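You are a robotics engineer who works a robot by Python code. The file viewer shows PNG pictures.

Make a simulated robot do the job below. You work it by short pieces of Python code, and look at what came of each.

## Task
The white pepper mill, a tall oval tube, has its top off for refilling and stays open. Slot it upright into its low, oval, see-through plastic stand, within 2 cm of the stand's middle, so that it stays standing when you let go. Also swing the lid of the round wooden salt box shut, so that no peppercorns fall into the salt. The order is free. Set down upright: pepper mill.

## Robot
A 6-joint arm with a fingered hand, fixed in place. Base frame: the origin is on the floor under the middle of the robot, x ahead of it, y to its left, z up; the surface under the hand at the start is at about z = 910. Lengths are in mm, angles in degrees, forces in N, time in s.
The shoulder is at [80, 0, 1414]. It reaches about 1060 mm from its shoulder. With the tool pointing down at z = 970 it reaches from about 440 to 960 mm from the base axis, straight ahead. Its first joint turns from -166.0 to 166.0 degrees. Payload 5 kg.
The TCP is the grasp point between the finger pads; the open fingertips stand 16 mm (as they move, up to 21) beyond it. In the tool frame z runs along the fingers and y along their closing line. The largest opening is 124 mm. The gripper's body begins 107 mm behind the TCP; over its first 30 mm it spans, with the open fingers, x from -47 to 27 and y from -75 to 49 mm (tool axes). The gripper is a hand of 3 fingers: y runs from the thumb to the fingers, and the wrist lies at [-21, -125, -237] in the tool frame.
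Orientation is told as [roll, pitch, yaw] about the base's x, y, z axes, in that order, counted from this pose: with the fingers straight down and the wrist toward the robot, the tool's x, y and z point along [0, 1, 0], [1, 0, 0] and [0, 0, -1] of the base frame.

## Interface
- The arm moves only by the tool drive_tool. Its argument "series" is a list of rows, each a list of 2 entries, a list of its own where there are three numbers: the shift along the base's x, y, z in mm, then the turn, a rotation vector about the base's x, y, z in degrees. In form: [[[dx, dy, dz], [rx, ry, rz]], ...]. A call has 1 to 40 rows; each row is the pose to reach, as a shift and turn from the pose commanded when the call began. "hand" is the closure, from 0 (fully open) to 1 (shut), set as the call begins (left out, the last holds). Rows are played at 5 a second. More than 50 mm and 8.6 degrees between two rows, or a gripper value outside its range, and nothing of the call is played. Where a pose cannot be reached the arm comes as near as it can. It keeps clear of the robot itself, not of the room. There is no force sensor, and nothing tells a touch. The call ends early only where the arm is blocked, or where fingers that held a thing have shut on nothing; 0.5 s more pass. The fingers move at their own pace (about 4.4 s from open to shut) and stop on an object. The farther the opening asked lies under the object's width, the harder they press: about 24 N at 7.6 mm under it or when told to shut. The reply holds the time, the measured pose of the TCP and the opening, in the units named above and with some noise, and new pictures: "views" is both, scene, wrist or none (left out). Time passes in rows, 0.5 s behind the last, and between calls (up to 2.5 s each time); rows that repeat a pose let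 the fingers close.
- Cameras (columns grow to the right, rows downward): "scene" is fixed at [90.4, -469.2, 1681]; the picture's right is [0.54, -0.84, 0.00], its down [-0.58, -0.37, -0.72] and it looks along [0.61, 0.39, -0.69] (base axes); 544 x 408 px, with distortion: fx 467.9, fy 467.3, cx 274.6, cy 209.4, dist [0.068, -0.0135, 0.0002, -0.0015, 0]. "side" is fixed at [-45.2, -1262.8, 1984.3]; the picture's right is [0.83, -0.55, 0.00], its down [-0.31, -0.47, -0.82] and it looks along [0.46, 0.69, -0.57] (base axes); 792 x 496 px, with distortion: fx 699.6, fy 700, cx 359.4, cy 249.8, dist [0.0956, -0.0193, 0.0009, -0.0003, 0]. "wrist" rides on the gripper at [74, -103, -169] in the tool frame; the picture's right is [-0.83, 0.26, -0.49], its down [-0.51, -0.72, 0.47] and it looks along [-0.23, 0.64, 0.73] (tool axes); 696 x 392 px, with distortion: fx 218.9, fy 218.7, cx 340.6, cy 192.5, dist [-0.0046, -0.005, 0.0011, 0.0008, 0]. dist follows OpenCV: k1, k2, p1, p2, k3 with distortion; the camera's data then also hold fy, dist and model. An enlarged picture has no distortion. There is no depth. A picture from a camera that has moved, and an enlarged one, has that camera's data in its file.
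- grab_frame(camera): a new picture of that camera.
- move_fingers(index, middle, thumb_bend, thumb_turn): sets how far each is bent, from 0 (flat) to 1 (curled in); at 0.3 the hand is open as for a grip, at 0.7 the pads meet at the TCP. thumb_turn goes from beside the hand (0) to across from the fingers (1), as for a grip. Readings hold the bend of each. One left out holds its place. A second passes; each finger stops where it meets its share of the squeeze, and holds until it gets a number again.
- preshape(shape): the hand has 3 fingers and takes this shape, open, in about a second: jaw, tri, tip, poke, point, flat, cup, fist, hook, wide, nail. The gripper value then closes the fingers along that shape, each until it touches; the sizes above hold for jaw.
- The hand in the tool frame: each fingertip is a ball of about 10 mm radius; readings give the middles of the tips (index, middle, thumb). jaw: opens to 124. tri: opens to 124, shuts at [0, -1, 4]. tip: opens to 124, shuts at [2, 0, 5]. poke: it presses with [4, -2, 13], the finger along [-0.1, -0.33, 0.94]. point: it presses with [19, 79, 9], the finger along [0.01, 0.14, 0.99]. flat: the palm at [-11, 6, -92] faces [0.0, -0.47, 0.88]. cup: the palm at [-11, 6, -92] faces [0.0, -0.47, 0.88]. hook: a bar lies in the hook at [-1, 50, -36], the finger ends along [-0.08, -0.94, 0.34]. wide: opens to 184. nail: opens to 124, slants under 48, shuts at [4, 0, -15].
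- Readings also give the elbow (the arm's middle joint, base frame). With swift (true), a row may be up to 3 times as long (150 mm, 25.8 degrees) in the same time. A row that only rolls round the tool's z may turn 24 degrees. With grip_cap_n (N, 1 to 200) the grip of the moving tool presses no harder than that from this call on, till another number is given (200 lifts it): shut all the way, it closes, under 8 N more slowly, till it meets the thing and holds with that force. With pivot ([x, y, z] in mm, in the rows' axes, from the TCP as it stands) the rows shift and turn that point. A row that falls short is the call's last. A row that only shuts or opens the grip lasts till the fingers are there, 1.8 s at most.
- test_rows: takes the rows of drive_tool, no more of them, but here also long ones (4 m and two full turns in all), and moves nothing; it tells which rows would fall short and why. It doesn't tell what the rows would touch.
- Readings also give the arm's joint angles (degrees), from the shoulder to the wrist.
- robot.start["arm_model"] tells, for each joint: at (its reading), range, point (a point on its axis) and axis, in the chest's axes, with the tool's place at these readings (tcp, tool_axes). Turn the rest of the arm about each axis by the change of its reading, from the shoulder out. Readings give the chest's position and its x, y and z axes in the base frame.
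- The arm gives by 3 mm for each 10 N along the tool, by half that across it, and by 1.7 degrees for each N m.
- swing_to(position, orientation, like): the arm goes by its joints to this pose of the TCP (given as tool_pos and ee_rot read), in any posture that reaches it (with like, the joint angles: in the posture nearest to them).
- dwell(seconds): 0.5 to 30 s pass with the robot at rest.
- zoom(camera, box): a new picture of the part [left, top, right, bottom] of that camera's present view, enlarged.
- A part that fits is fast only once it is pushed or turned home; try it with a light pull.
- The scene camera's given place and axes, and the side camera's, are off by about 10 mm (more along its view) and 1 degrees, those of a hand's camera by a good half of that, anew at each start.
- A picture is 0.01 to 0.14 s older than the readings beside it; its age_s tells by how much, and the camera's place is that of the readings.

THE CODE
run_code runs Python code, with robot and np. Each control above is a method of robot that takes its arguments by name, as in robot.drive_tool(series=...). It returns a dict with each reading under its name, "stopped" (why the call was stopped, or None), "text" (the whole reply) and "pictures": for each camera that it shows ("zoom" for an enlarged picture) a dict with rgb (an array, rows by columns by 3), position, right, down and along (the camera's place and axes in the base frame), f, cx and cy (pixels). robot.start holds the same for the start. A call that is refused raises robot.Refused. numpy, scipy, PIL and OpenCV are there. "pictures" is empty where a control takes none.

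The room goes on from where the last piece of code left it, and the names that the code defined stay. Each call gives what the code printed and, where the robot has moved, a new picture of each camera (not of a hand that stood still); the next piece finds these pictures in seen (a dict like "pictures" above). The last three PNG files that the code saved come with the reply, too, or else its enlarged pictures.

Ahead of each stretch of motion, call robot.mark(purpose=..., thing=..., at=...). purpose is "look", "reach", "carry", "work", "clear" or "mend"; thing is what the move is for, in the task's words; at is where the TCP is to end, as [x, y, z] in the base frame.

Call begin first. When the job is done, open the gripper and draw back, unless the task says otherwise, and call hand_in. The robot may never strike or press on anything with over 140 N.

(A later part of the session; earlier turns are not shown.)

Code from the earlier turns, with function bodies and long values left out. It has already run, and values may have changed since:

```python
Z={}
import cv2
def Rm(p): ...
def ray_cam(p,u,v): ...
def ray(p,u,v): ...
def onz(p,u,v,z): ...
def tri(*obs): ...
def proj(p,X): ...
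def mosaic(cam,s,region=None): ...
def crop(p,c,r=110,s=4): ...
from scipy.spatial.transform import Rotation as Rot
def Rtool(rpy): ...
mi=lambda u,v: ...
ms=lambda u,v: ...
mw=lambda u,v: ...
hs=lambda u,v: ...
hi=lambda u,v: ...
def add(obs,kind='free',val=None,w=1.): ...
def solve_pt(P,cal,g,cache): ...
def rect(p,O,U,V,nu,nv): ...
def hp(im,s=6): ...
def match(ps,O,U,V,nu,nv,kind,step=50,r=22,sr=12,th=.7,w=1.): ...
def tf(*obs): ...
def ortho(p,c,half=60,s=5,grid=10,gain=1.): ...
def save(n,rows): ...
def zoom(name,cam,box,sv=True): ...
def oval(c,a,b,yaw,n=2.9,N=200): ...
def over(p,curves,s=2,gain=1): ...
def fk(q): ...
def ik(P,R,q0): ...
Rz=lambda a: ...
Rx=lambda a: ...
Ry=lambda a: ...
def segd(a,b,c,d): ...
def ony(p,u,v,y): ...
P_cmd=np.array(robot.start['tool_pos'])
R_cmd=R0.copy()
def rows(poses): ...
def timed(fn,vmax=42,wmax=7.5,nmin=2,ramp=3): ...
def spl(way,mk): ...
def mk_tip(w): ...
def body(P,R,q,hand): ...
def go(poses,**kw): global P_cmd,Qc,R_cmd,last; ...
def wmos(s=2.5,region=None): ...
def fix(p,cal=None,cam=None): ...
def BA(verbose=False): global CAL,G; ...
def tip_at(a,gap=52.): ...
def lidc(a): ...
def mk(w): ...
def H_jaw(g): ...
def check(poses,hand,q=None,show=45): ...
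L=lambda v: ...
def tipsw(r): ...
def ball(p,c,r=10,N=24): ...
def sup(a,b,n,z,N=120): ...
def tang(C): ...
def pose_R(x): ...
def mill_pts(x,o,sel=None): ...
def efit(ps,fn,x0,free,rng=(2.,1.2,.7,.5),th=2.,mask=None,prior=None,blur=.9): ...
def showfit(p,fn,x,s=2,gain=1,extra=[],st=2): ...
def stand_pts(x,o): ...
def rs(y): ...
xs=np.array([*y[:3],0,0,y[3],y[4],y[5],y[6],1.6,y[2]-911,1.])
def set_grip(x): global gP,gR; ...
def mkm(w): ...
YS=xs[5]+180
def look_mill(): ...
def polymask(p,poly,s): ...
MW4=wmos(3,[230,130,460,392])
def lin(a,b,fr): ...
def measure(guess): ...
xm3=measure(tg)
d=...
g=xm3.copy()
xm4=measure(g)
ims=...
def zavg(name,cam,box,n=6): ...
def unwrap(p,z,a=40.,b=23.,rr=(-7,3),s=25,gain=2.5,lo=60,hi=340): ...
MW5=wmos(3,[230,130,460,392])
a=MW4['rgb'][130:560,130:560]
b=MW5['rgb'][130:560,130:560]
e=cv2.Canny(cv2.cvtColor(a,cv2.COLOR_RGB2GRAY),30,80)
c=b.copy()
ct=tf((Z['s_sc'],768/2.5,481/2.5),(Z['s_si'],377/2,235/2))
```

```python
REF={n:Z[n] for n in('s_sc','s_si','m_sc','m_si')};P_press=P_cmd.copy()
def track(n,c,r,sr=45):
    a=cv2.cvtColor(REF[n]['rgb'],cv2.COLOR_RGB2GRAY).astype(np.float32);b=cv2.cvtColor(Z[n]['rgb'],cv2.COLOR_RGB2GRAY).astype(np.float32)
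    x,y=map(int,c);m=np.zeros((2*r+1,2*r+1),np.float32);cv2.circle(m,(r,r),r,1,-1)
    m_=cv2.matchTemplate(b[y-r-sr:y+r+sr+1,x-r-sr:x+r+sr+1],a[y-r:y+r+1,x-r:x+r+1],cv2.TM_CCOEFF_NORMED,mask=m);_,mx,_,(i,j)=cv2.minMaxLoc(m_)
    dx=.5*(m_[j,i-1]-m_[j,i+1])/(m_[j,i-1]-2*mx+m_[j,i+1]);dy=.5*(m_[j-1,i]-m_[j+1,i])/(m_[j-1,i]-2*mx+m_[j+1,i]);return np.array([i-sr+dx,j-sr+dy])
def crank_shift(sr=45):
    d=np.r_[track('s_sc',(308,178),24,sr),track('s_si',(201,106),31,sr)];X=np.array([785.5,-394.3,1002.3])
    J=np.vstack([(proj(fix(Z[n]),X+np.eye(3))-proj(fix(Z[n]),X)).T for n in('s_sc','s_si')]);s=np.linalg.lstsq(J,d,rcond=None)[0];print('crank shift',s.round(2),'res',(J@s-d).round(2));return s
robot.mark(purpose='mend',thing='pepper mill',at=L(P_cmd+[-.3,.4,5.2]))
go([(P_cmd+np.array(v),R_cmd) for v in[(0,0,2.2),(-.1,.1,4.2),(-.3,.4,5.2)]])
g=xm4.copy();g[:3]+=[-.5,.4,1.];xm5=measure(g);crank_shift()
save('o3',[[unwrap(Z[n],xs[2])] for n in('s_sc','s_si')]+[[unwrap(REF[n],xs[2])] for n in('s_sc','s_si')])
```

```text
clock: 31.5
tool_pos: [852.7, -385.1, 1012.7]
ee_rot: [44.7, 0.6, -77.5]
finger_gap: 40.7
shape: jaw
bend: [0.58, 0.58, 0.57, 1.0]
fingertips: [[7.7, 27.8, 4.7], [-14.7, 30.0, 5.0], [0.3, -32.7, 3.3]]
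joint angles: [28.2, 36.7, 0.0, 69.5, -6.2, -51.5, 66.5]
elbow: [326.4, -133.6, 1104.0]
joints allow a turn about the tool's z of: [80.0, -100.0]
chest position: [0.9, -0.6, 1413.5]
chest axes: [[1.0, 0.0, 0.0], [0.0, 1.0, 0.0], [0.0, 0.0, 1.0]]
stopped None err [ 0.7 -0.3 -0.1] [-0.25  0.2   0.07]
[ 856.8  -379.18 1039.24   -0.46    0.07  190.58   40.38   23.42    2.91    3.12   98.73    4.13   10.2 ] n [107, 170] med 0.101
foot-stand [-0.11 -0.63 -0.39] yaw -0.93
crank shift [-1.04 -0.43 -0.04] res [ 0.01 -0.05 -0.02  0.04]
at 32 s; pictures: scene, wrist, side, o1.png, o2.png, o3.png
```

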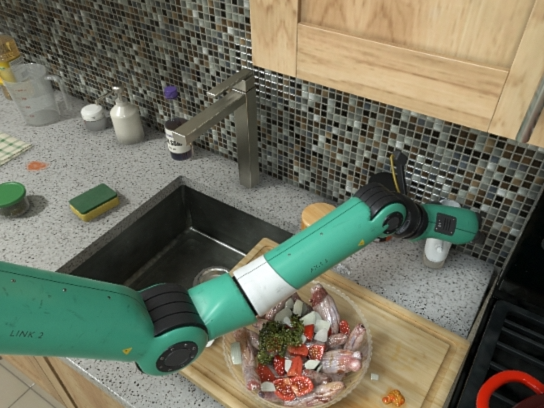

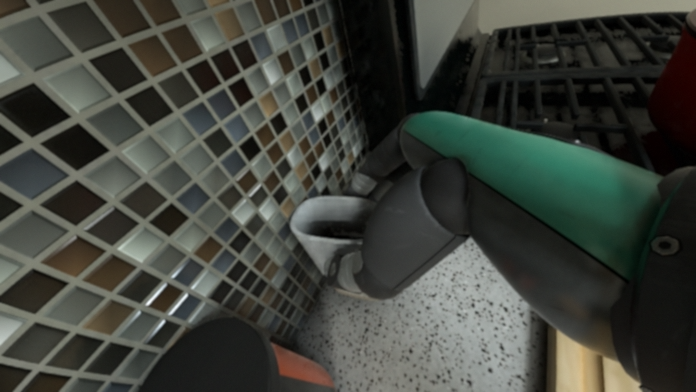

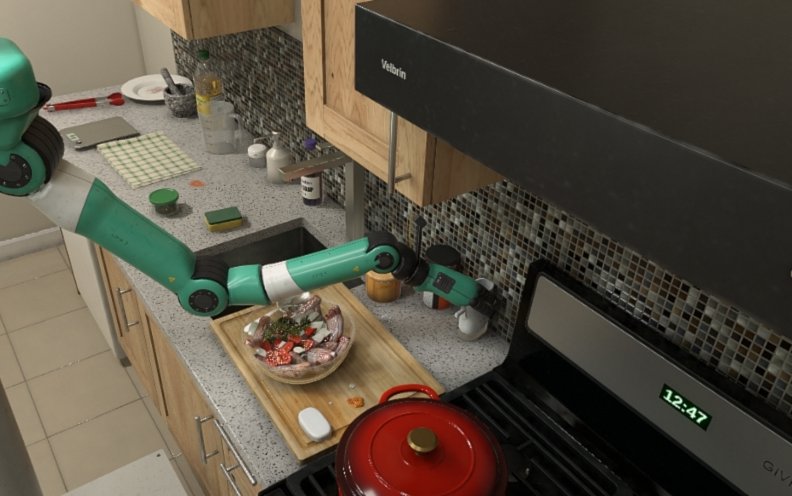

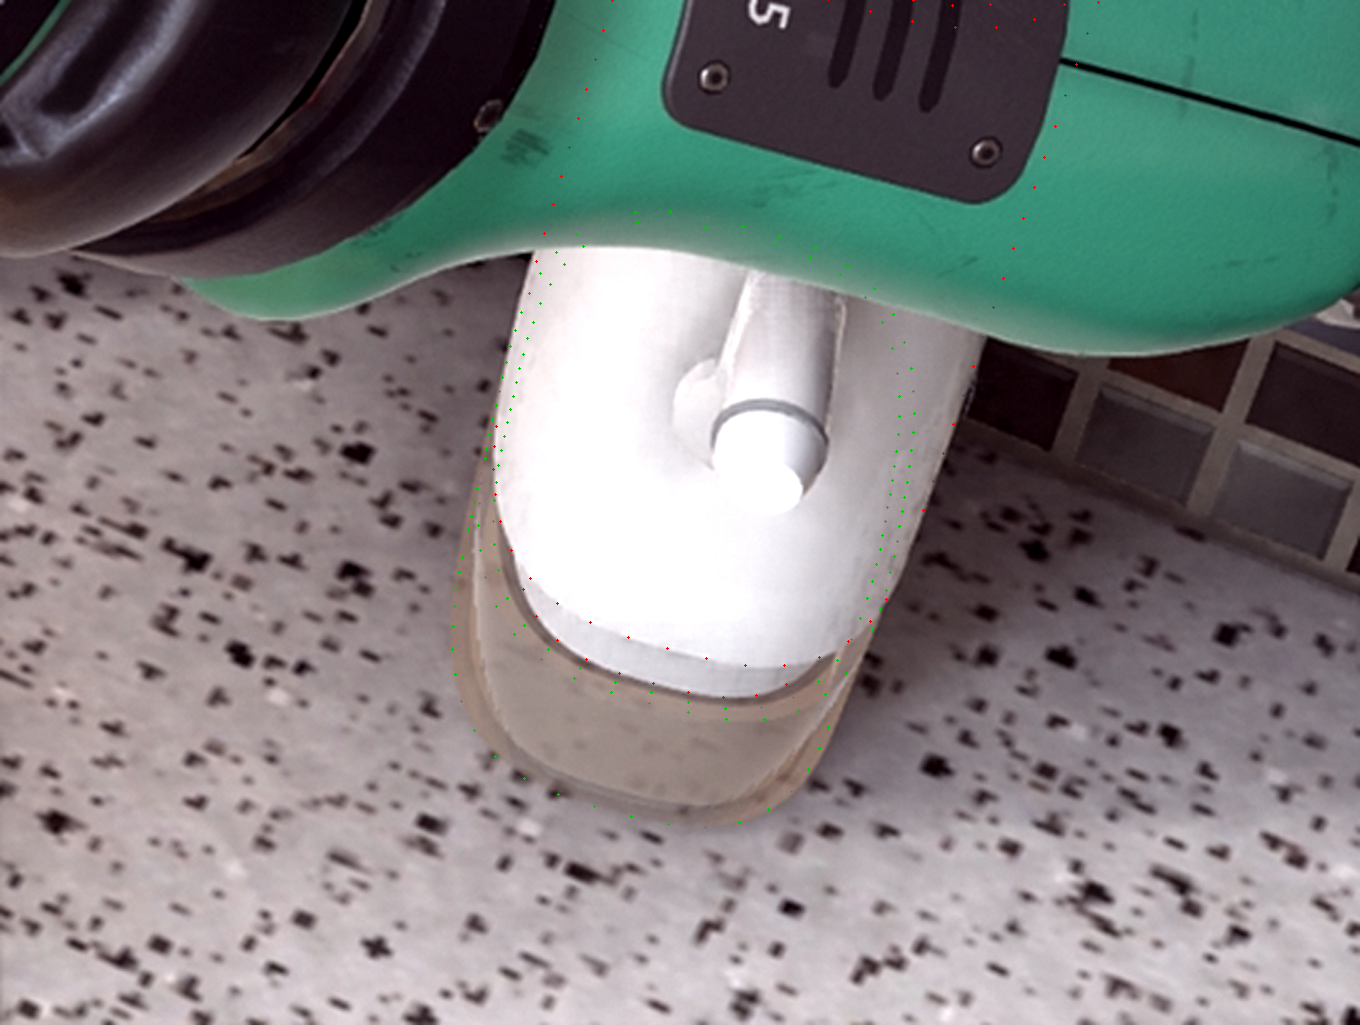

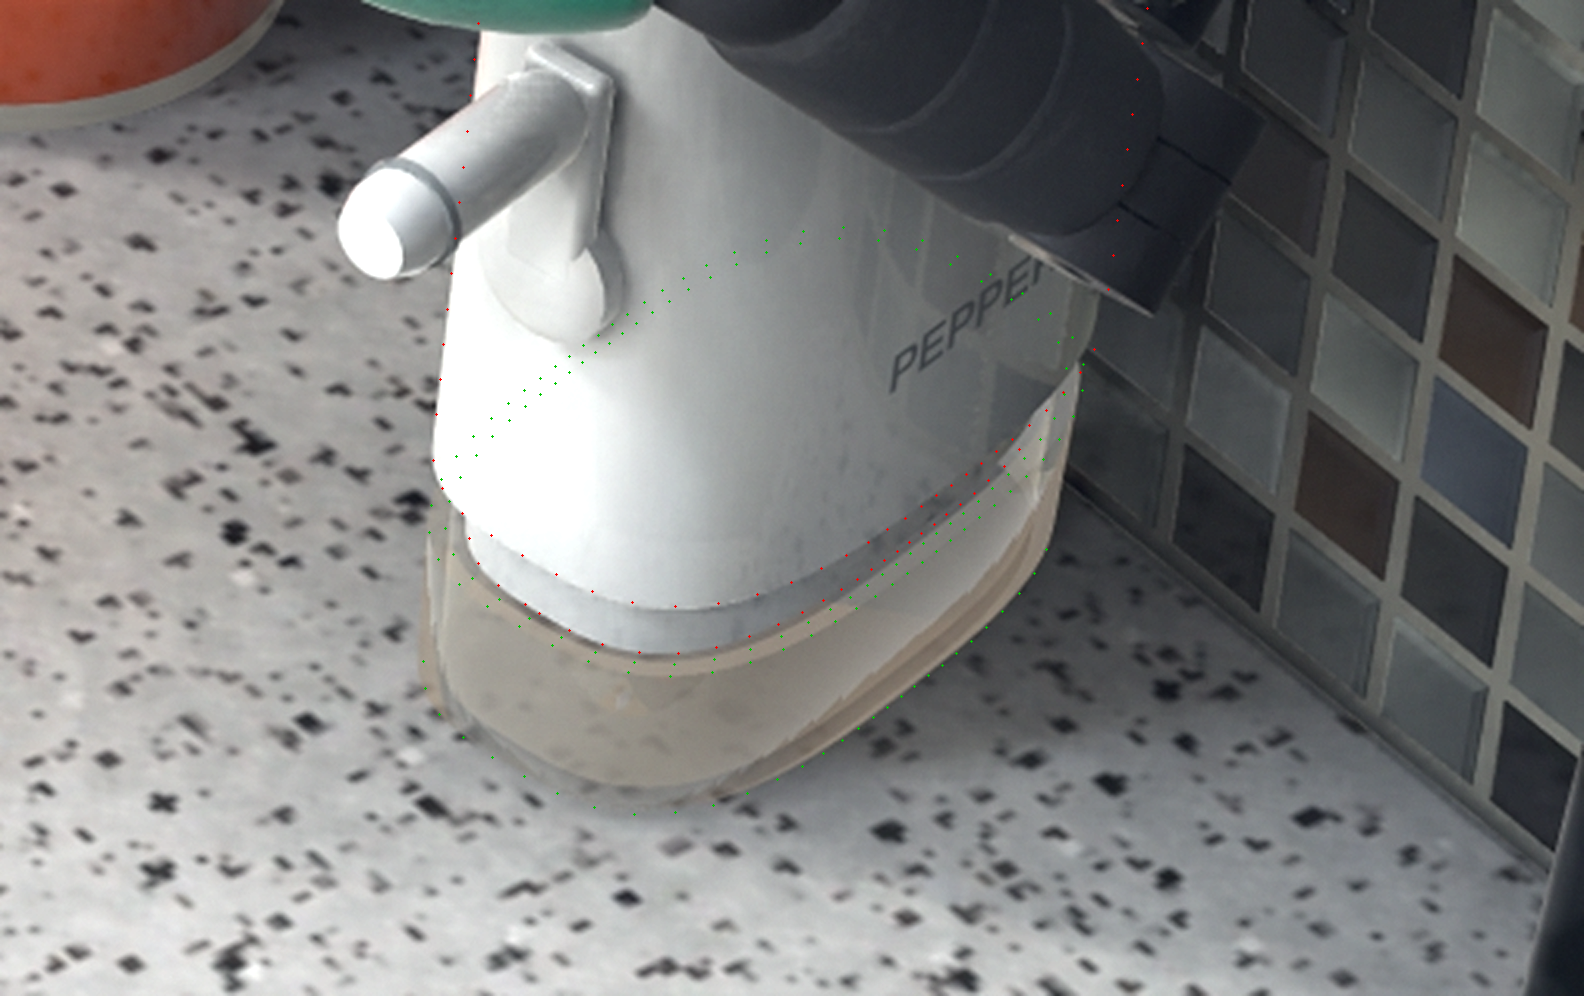

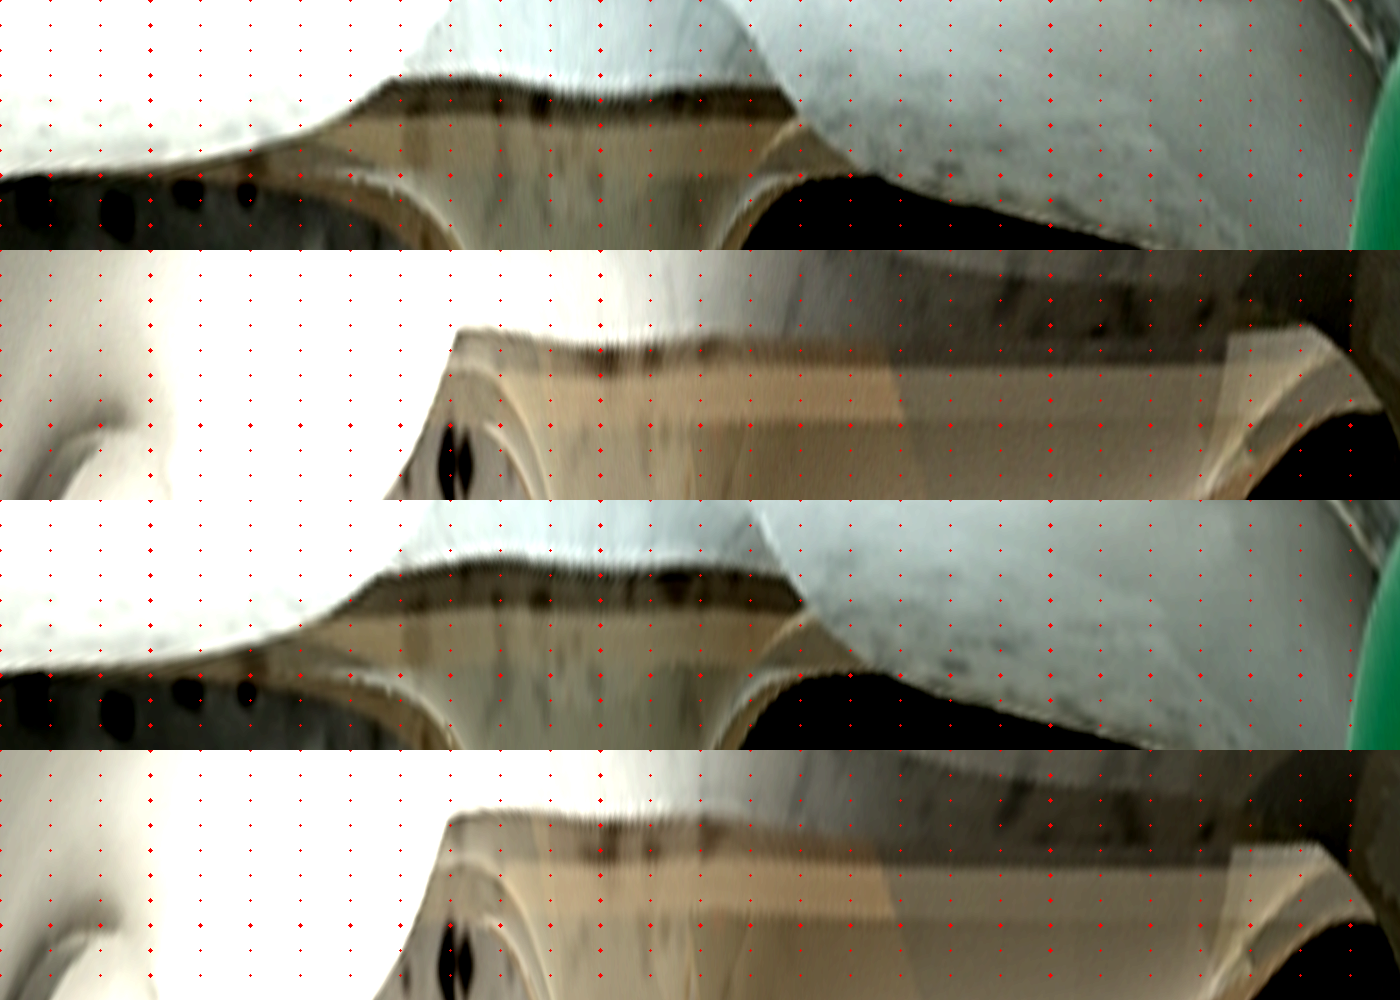

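```python
robot.mark(purpose='carry',thing='pepper mill',at=L(P_cmd+[0,0,-11]))
go([(P_cmd+np.array(v),R_cmd) for v in[(0,.2,-.7),(0,.3,-1.6),(0,.3,-2.7),(0,.3,-3.9),(0,.3,-5.)]])
s_=crank_shift();g=xm5.copy()
zoom('s_sc','scene',[405,225,465,280],0);zoom('s_si','side',[445,305,505,350],0);s_=crank_shift();g[:3]=xm4[:3]+s_
xm6=measure(g)
save('o3',[[unwrap(Z[n],xs[2])] for n in('s_sc','s_si')]+[[unwrap(REF[n],xs[2])] for n in('s_sc','s_si')])
```

```text
clock: 32.7
tool_pos: [853.0, -385.5, 1012.2]
ee_rot: [44.9, 0.5, -77.3]
finger_gap: 40.8
shape: jaw
bend: [0.58, 0.58, 0.57, 1.0]
fingertips: [[7.7, 27.8, 4.7], [-15.3, 28.3, 4.7], [0.3, -32.7, 3.3]]
joint angles: [28.2, 36.7, 0.0, 69.2, -6.2, -51.1, 66.5]
elbow: [326.0, -130.9, 1104.8]
joints allow a turn about the tool's z of: [70.0, -90.0]
chest position: [0.6, -0.5, 1413.5]
chest axes: [[1.0, 0.0, 0.0002], [0.0, 1.0, -0.0001], [-0.0002, 0.0001, 1.0]]
stopped None err [ 1.  -1.   4.4] [-0.3  -0.02  0.27]
crank shift [-1.04 -0.43 -0.04] res [ 0.01 -0.05 -0.02  0.04]
crank shift [-0.88 -0.44 -0.04] res [ 0.03 -0.11 -0.04  0.07]
[ 856.87 -379.78 1039.35    0.11    0.17  191.72   40.38   23.42    2.91    3.12   98.73    4.13   10.2 ] n [111, 158] med 0.091
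foot-stand [-0.23 -0.15 -0.28] yaw 0.21
at 33 s; pictures: scene, wrist, side, o1.png, o2.png, o3.png
```

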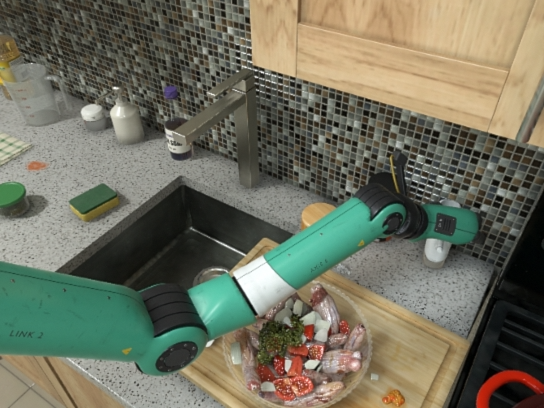

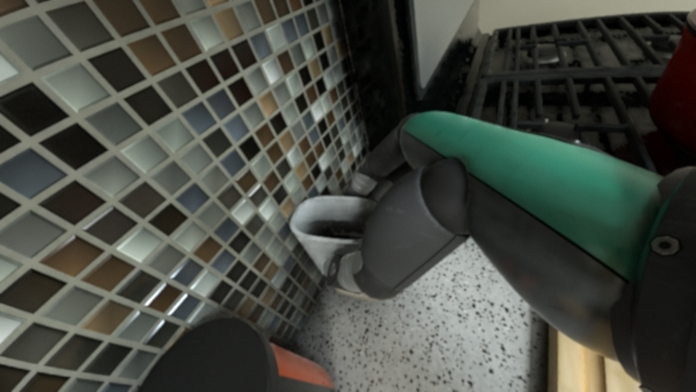

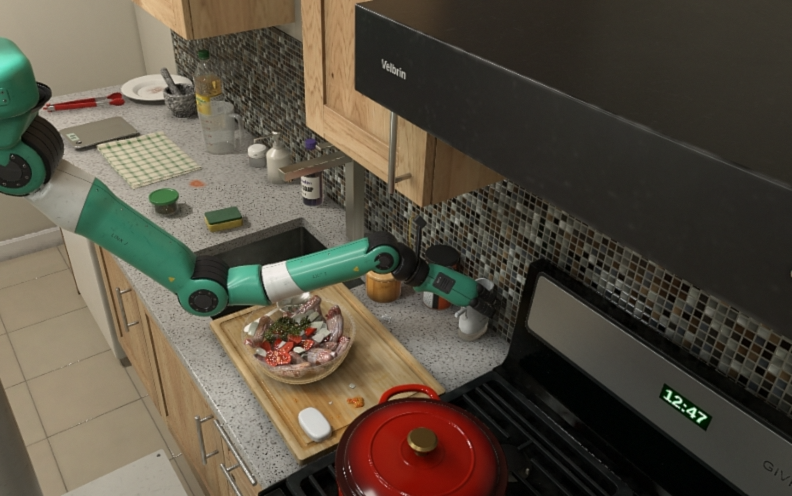

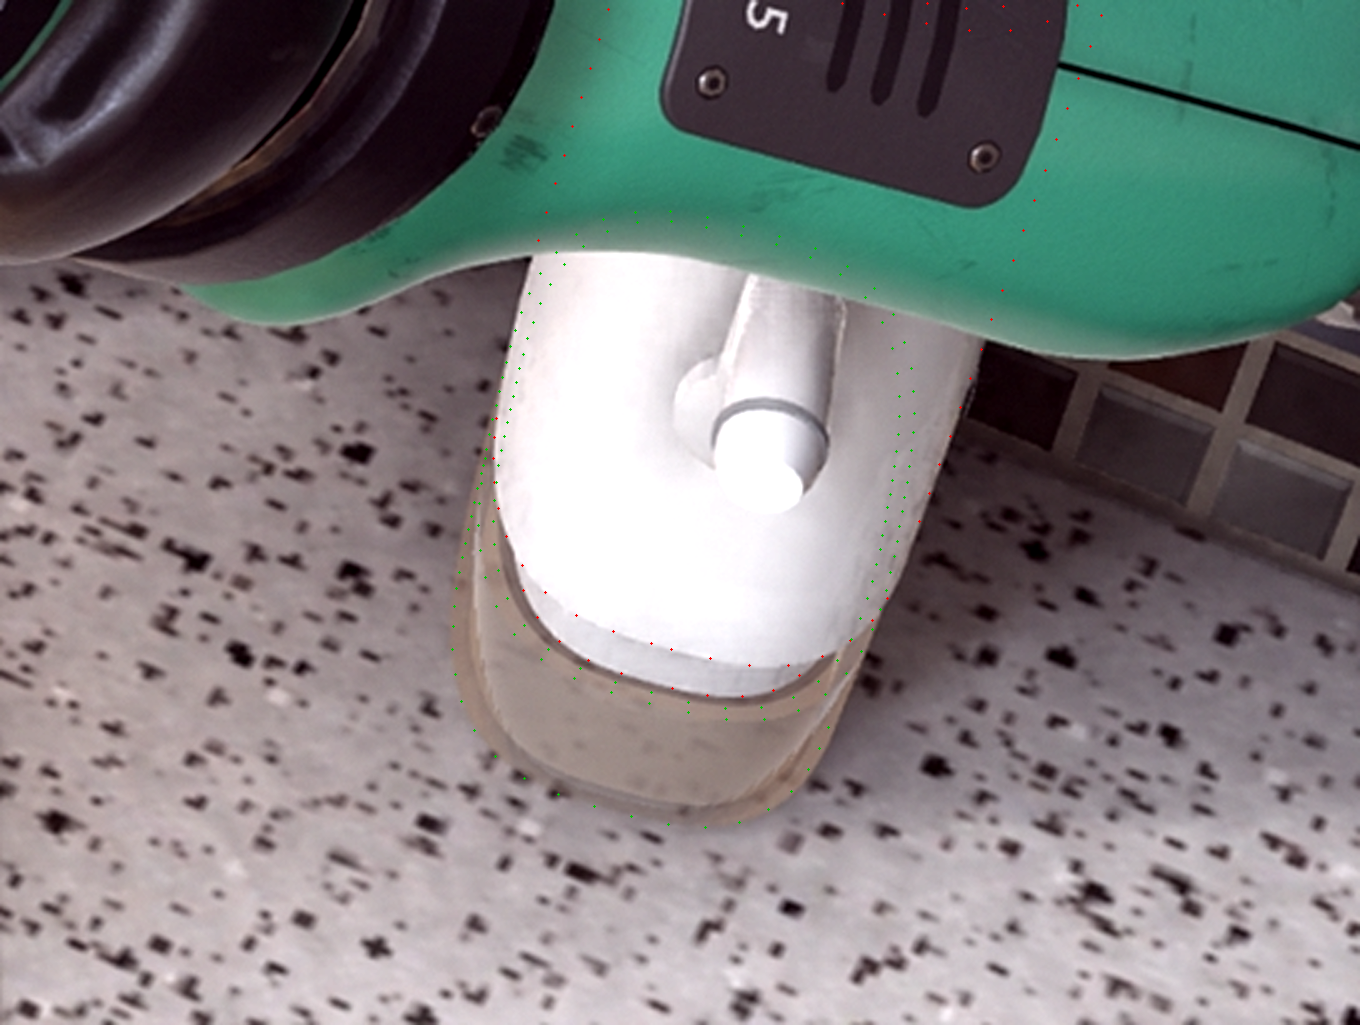

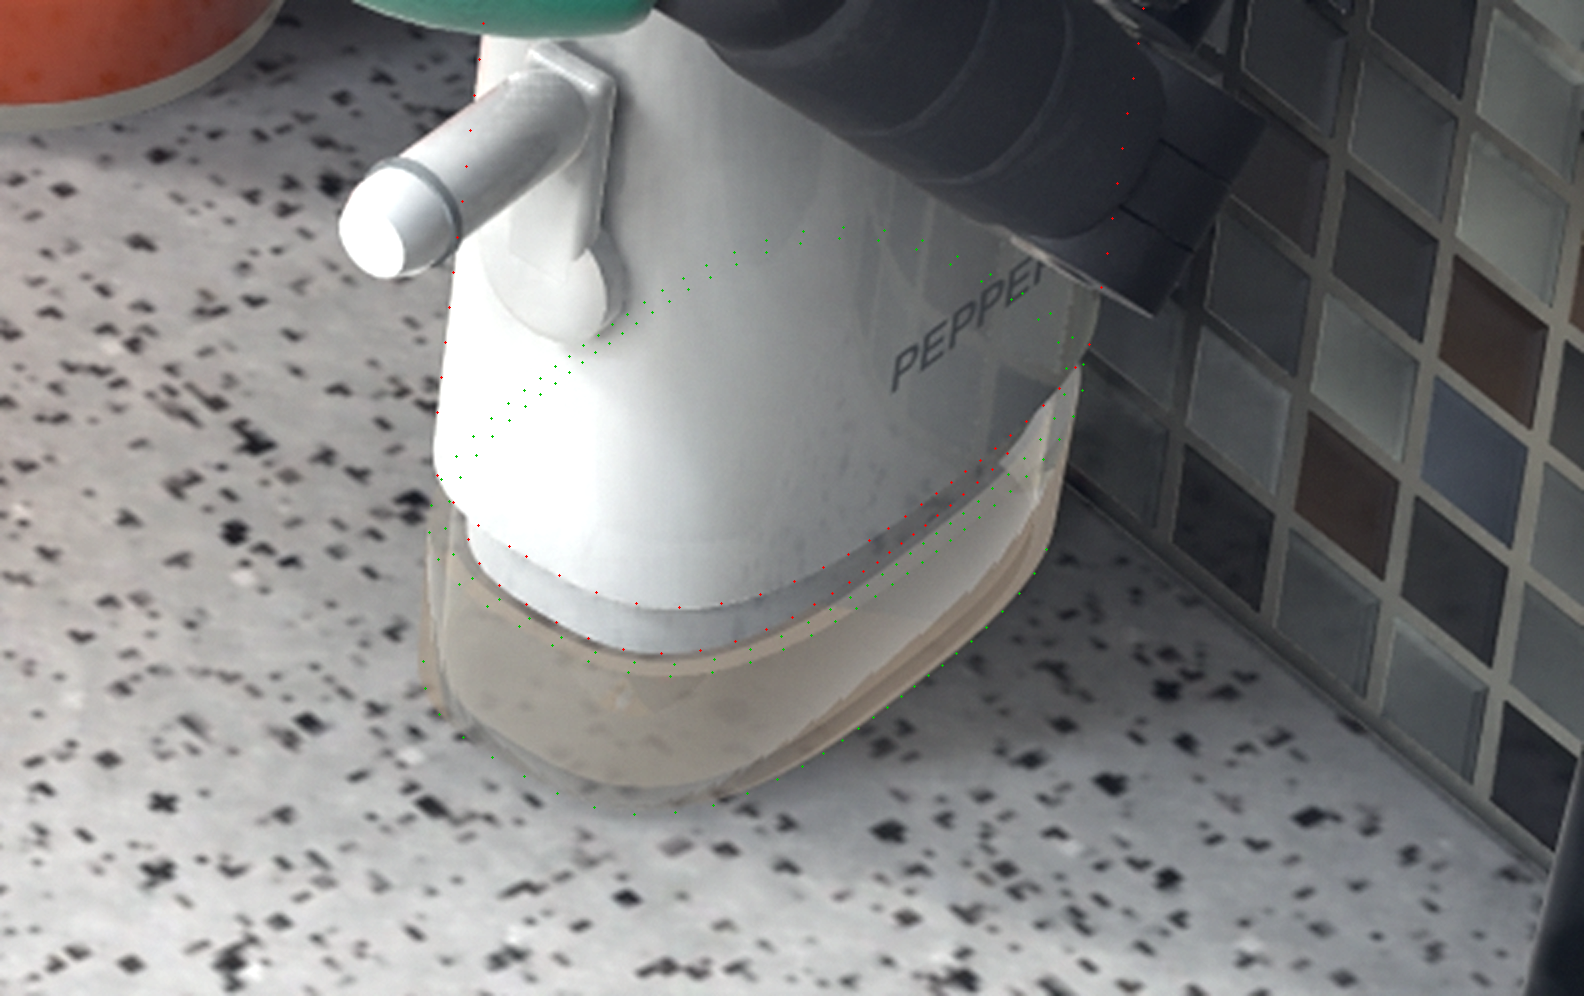

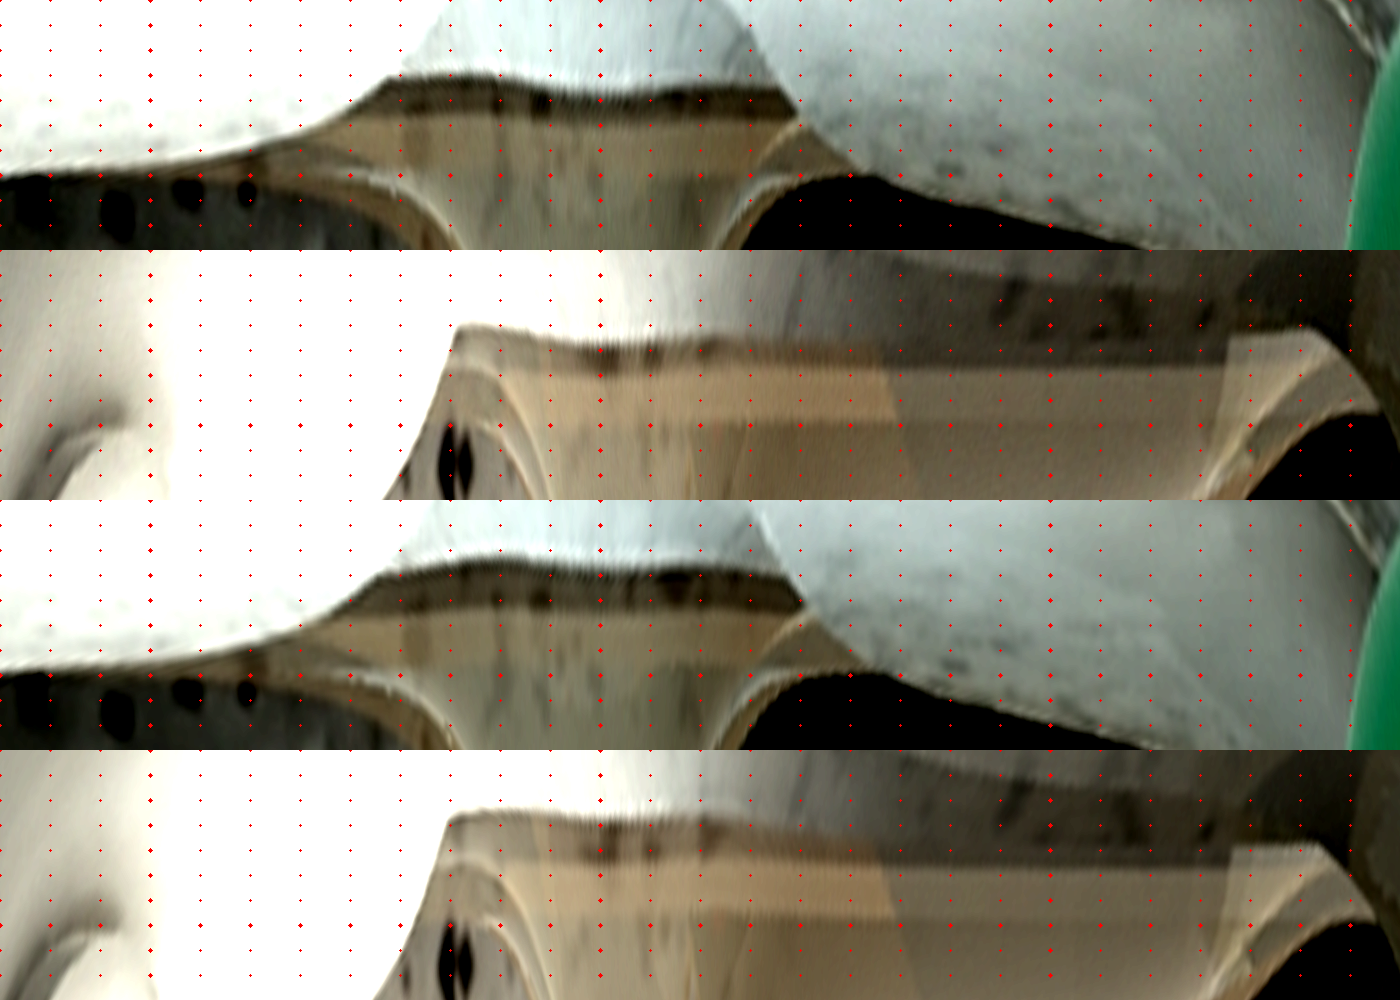

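```python
RS=Rz(xs[5]);SC=np.array([856.85,-379.4,930.45])
def foot_pose(u,v,w,al,yaw=0,roll=0):
    R=RS@Rz(yaw)@Ry(-al)@Rx(roll)@Rz(180);F=SC+RS@[u,v,w];return F+R@[0,0,108.9],R
c0,Rm0=foot_pose(-.4,-.25,-4.7,-.2)
gP=Rm0.T@(P_cmd-c0);gR=Rm0.T@R_cmd
def mkf(*a): c,R=foot_pose(*a);return c+R@gP,R@gR
def xof(*a):
    c,R=foot_pose(*a);z=R[:,2];ax=np.cross([0,0,1],z);rv=ax/(np.linalg.norm(ax)+1e-12)*np.arccos(z[2].clip(-1,1));Y=Rot.from_rotvec(rv).as_matrix().T@R
    return np.r_[c,np.degrees(rv[:2]),np.degrees(np.arctan2(Y[1,0],Y[0,0]))%360]
seq=[(-.4,-.25,-1.5,-.2),(-.4,-.2,1.5,0),(-.1,0,3,1.2),(.6,.1,3.5,2.8),(1.2,.1,3.3,4.4),(1.4,.1,2.5,5.6),(1.4,.1,1.3,6),(1.4,.1,.4,6)]
pt=[mkf(*a) for a in seq];q=check(pt,H_jaw(42));pp=fk(q)[2];print(pp[3:6].round())
food=np.array([[434,-173,1000],[393,-198,1012],[444,-231,1028],[354,-263,1048],[488,-225,1018],[517,-238,1018],[544,-206,1040],[567,-248,1032],[460,-215,1025]])
for i,j,rad in((3,4,48),(4,5,43)):
    A=pp[i]+(pp[j]-pp[i])*np.linspace(0,1,50)[:,None];print((np.linalg.norm(A[:,None]-food[None],axis=2).min(0)-rad).round())
for a in seq:
    c,R=foot_pose(*a);print(round(max((sup(40.4,23.4,2.9,z)@R.T+c)[:,0].max() for z in(0,-98.7)),1),end=' ')
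print(robot.test_rows(series=rows(pt))['text'])
```

```text
8 rows; qmin [ 28.2  33.2   0.   69.3  -6.1 -51.3  66.8] qmax [ 29.5  36.5   0.   72.   -2.1 -45.7  67.1] maxstep [0.3 0.8 0.  0.7 1.  1.5 0.1]
{('bowl', 'upper'): (44, 0), ('bowl', 'elbow'): (-10, 7), ('bowl', 'fore'): (-2, 7), ('wall', 'idx'): (16, 0), ('wall', 'mid'): (34, 1), ('panel', 'mid'): (33, 0), ('wall', 'thumb'): (37, 0)}
[[ 307. -128. 1088.]
 [ 414. -189. 1081.]
 [ 625. -308. 1146.]]
[ 37.  24.  25.  52.  55.  82.  89. 123.  28.]
[42. 29. 24. 58. 39. 47. 43. 49. 24.]
897.4 897.0 897.1 897.4 897.7 897.6 897.5 897.5 every row is in reach
fingertips at the last pose, as now bent (base frame): [[861.0, -411.0, 1016.0], [847.0, -414.0, 998.0], [841.0, -353.0, 1012.0]]
at 33 s; pictures: scene, wrist, side
```

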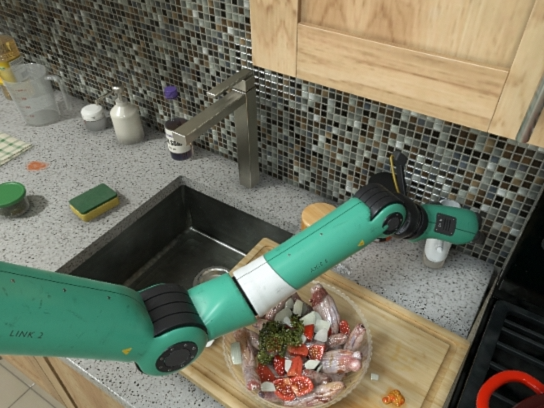

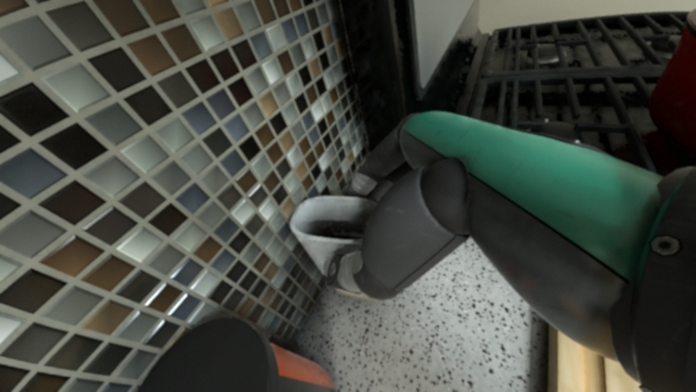

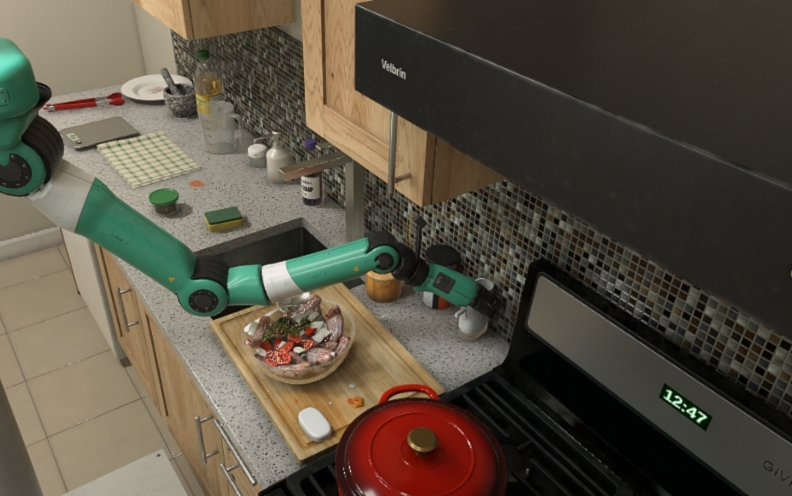

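```python
robot.mark(purpose='mend',thing='pepper mill',at=L(pt[-1][0]))
go(pt)
def rep(x):
    F=RS.T@(x[:3]+pose_R(x)@[0,0,-108.9]-SC);t=RS.T@np.r_[x[3:5],0];print('uvw',F.round(2),'al',round(-t[1],2),'roll',round(t[0],2),'yaw',round(x[5]-YS,2))
xm7=measure(xof(*seq[-1]));rep(xm7)
```

```text
clock: 34.7
tool_pos: [844.9, -385.7, 1012.1]
ee_rot: [50.9, 0.8, -77.5]
finger_gap: 40.5
shape: jaw
bend: [0.58, 0.58, 0.57, 1.0]
fingertips: [[7.7, 27.8, 4.7], [-14.8, 28.3, 4.7], [-1.2, -33.6, 3.8]]
joint angles: [29.5, 33.4, 0.0, 71.8, -2.1, -46.0, 66.9]
elbow: [307.2, -128.2, 1089.5]
joints allow a turn about the tool's z of: [90.0, -30.0]
chest position: [1.0, -0.7, 1413.5]
chest axes: [[1.0, 0.0, -0.0001], [0.0, 1.0, 0.0001], [0.0001, -0.0001, 1.0]]
stopped None err [-0.2 -0.2  0.3] [ 0.05  0.26 -0.01]
[ 846.47 -381.08 1038.19    1.63   -6.85  191.96   40.38   23.42    2.91    3.12   98.73    4.13   10.2 ] n [101, 169] med 0.088
foot-stand [ 2.68  1.41 -0.62] yaw 0.45
uvw [ 2.83  0.85 -0.33] al 7.03 roll 0.23 yaw 0.45
at 35 s; pictures: scene, wrist, side, o1.png, o2.png, o3.png
```

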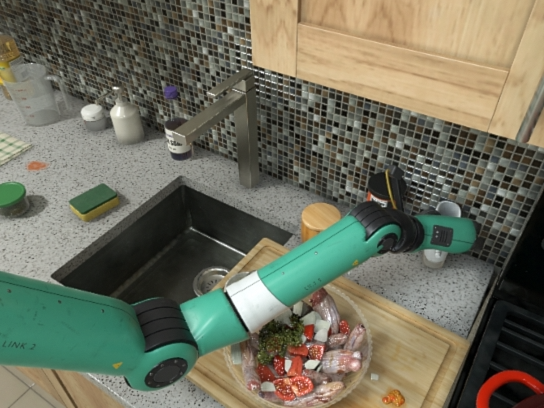

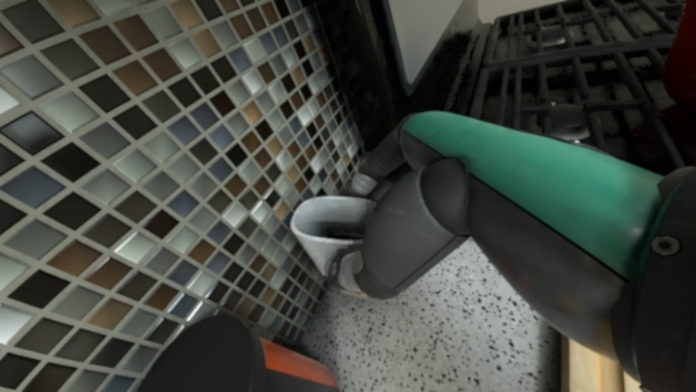

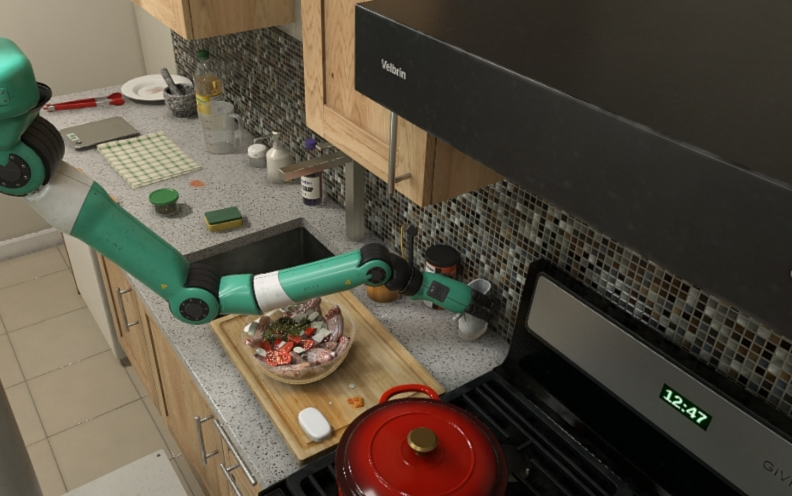

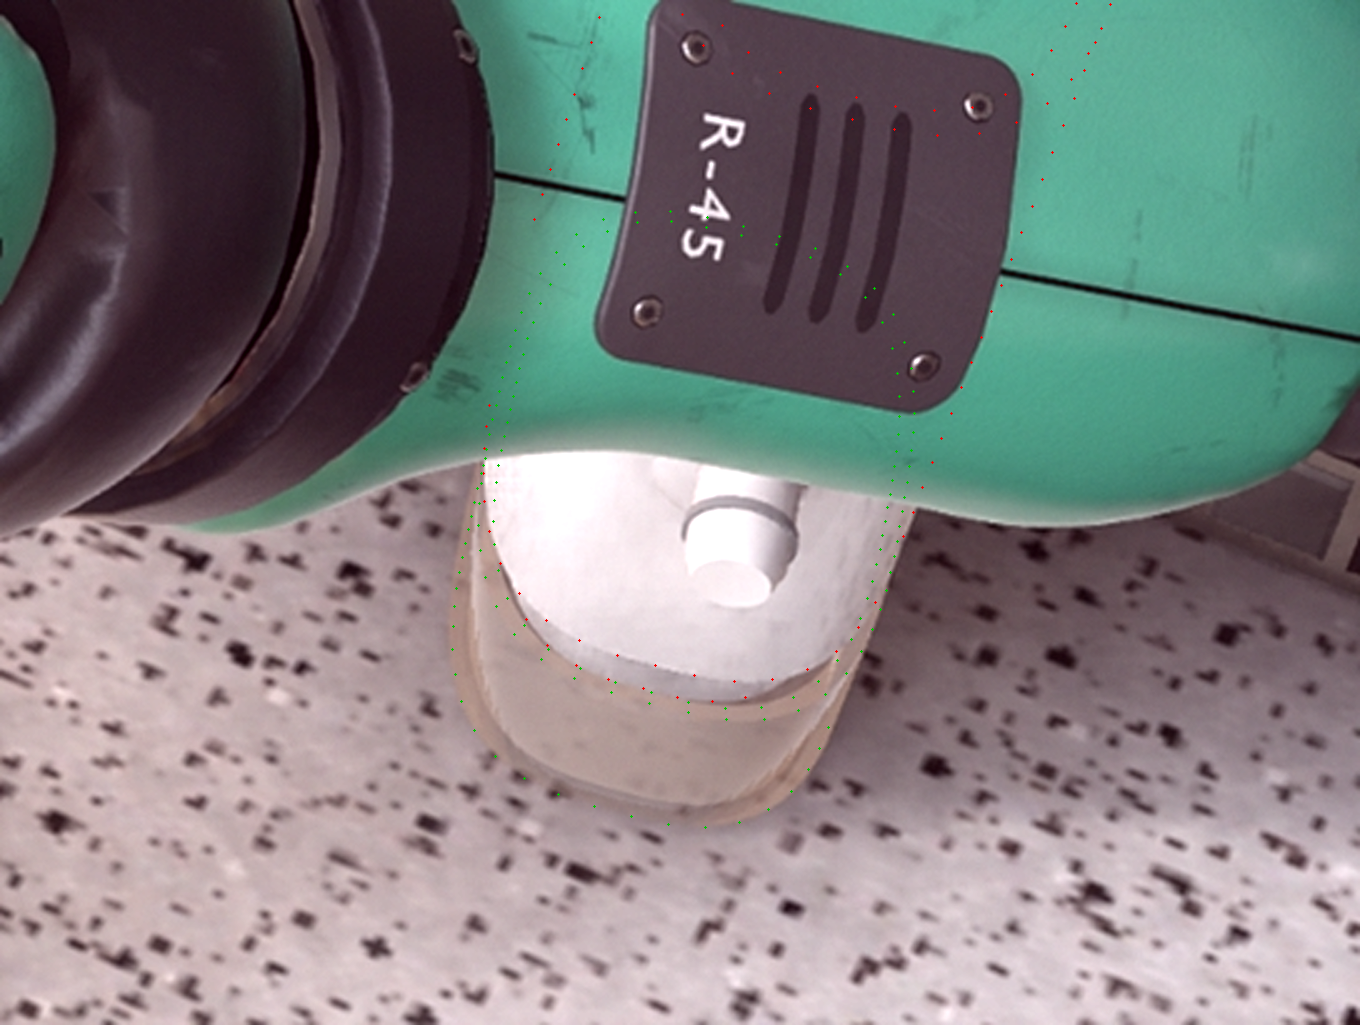

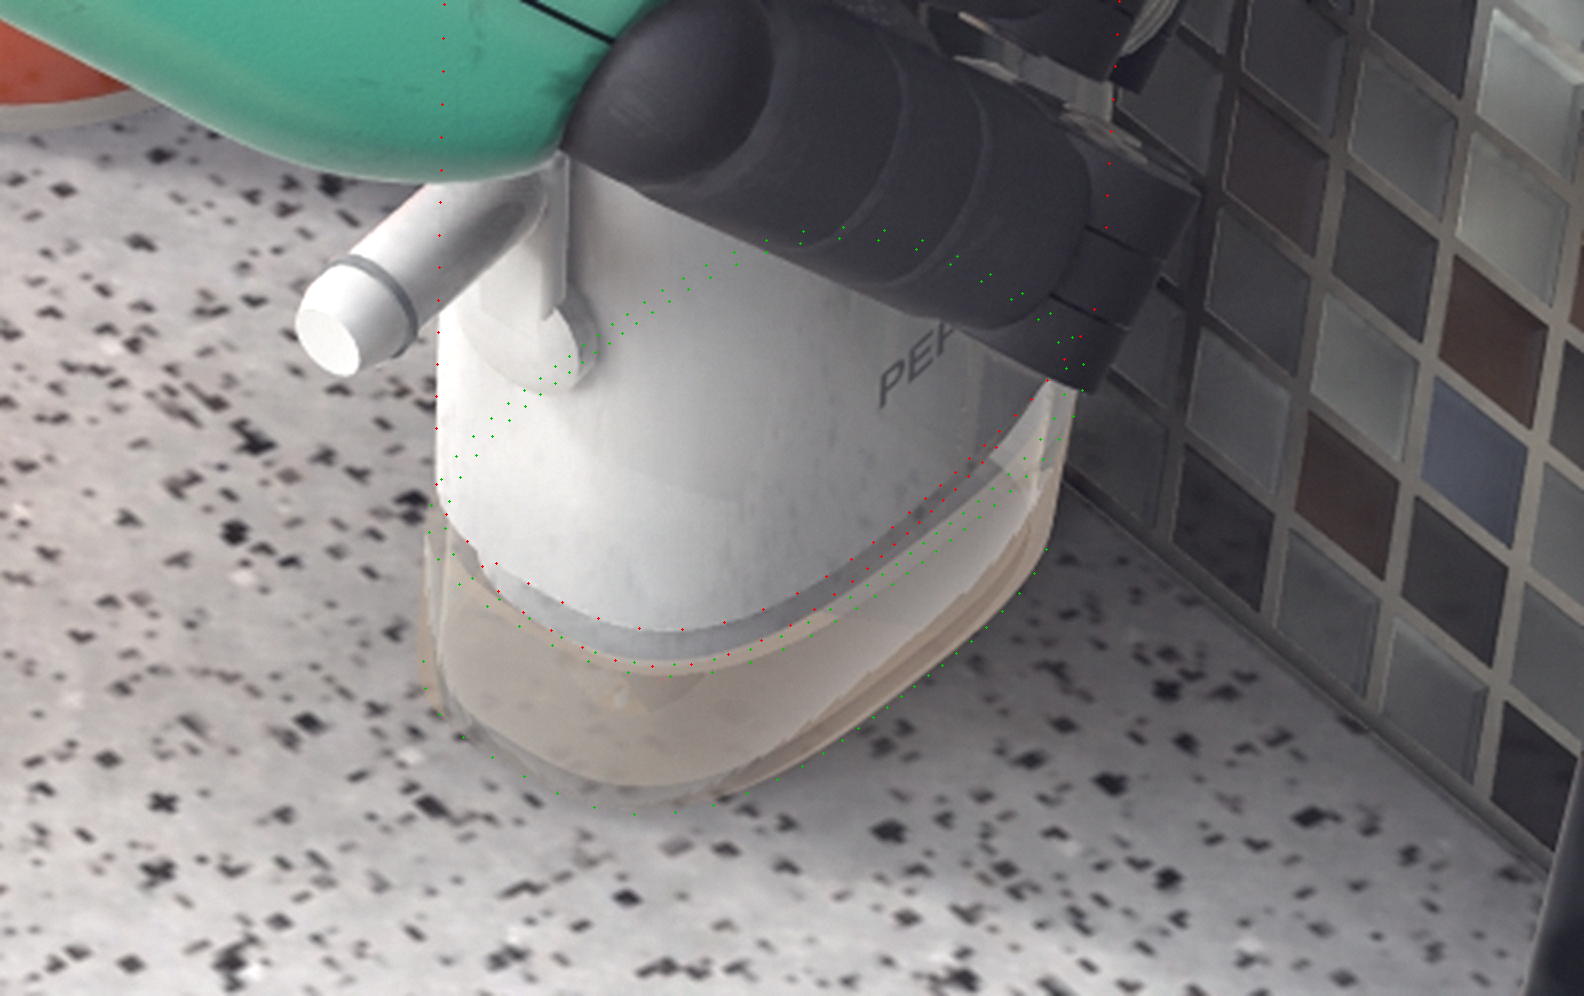

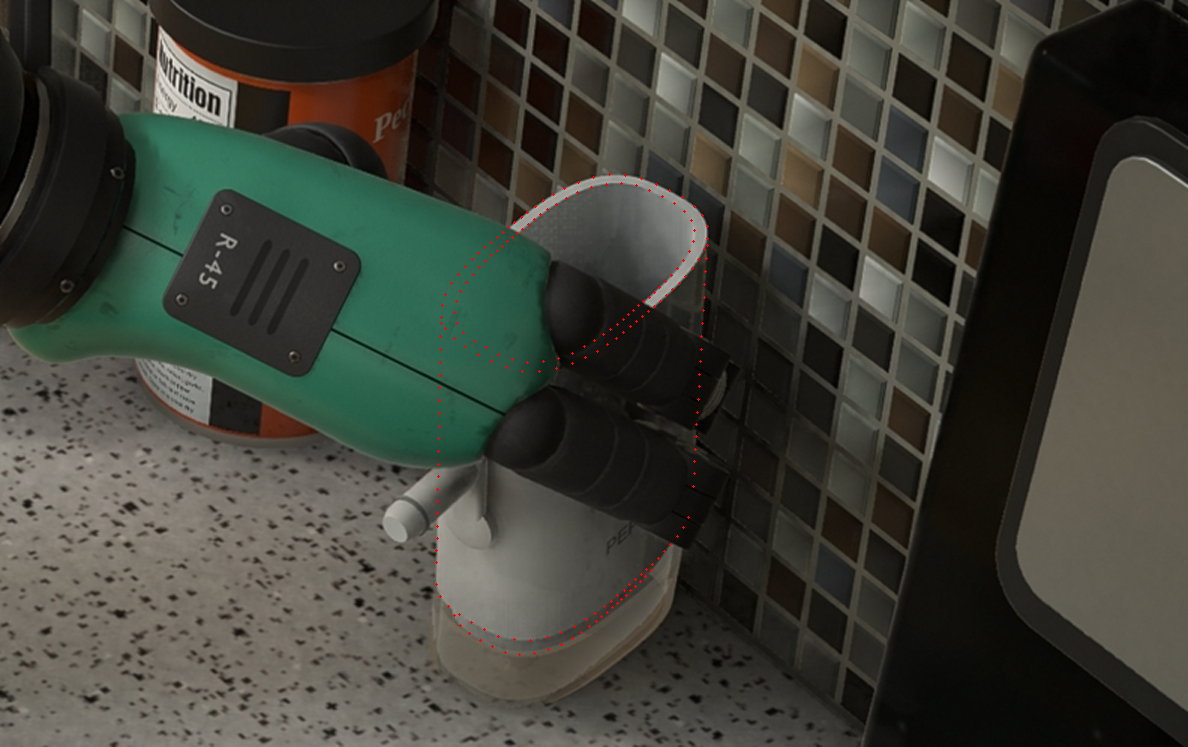

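```python
c0,Rm0=foot_pose(2.6,.75,-.2,6.8,.3,.1);gP=Rm0.T@(P_cmd-c0);gR=Rm0.T@R_cmd
seq=[(1.4,.4,-.2,6.8,.1),(0,.1,-.3,6.6,0),(-1.3,0,-.6,6.2,0),(-2.3,0,-1.1,5.5,0)]
go([mkf(*a) for a in seq])
xm8=measure(xof(*seq[-1]));rep(xm8)
save('o3',[[unwrap(Z[n],xs[2],rr=(-6,5))] for n in('s_sc','s_si')])
```

```text
clock: 36.1
tool_pos: [843.3, -386.6, 1010.9]
ee_rot: [49.9, 0.5, -77.8]
finger_gap: 39.5
shape: jaw
bend: [0.58, 0.58, 0.57, 1.0]
fingertips: [[8.2, 29.0, 5.3], [-14.8, 28.3, 4.7], [0.1, -33.2, 3.2]]
joint angles: [29.4, 33.3, 0.0, 72.3, -3.2, -46.9, 67.3]
elbow: [306.4, -130.1, 1090.2]
joints allow a turn about the tool's z of: [90.0, -30.0]
chest position: [1.0, -0.7, 1413.5]
chest axes: [[1.0, 0.0, -0.0001], [0.0, 1.0, 0.0001], [0.0001, -0.0001, 1.0]]
stopped None err [ 1.1  0.  -0.4] [-0.1  -0.08  0.01]
[ 845.86 -382.14 1038.18    1.62   -4.75  191.13   40.38   23.42    2.91    3.12   98.73    4.13   10.2 ] n [113, 186] med 0.088
foot-stand [-1.89  0.35 -1.03] yaw -0.38
uvw [-1.87  0.72 -0.75] al 4.98 roll 0.64 yaw -0.38
at 36 s; pictures: scene, wrist, side, o1.png, o2.png, o3.png
```

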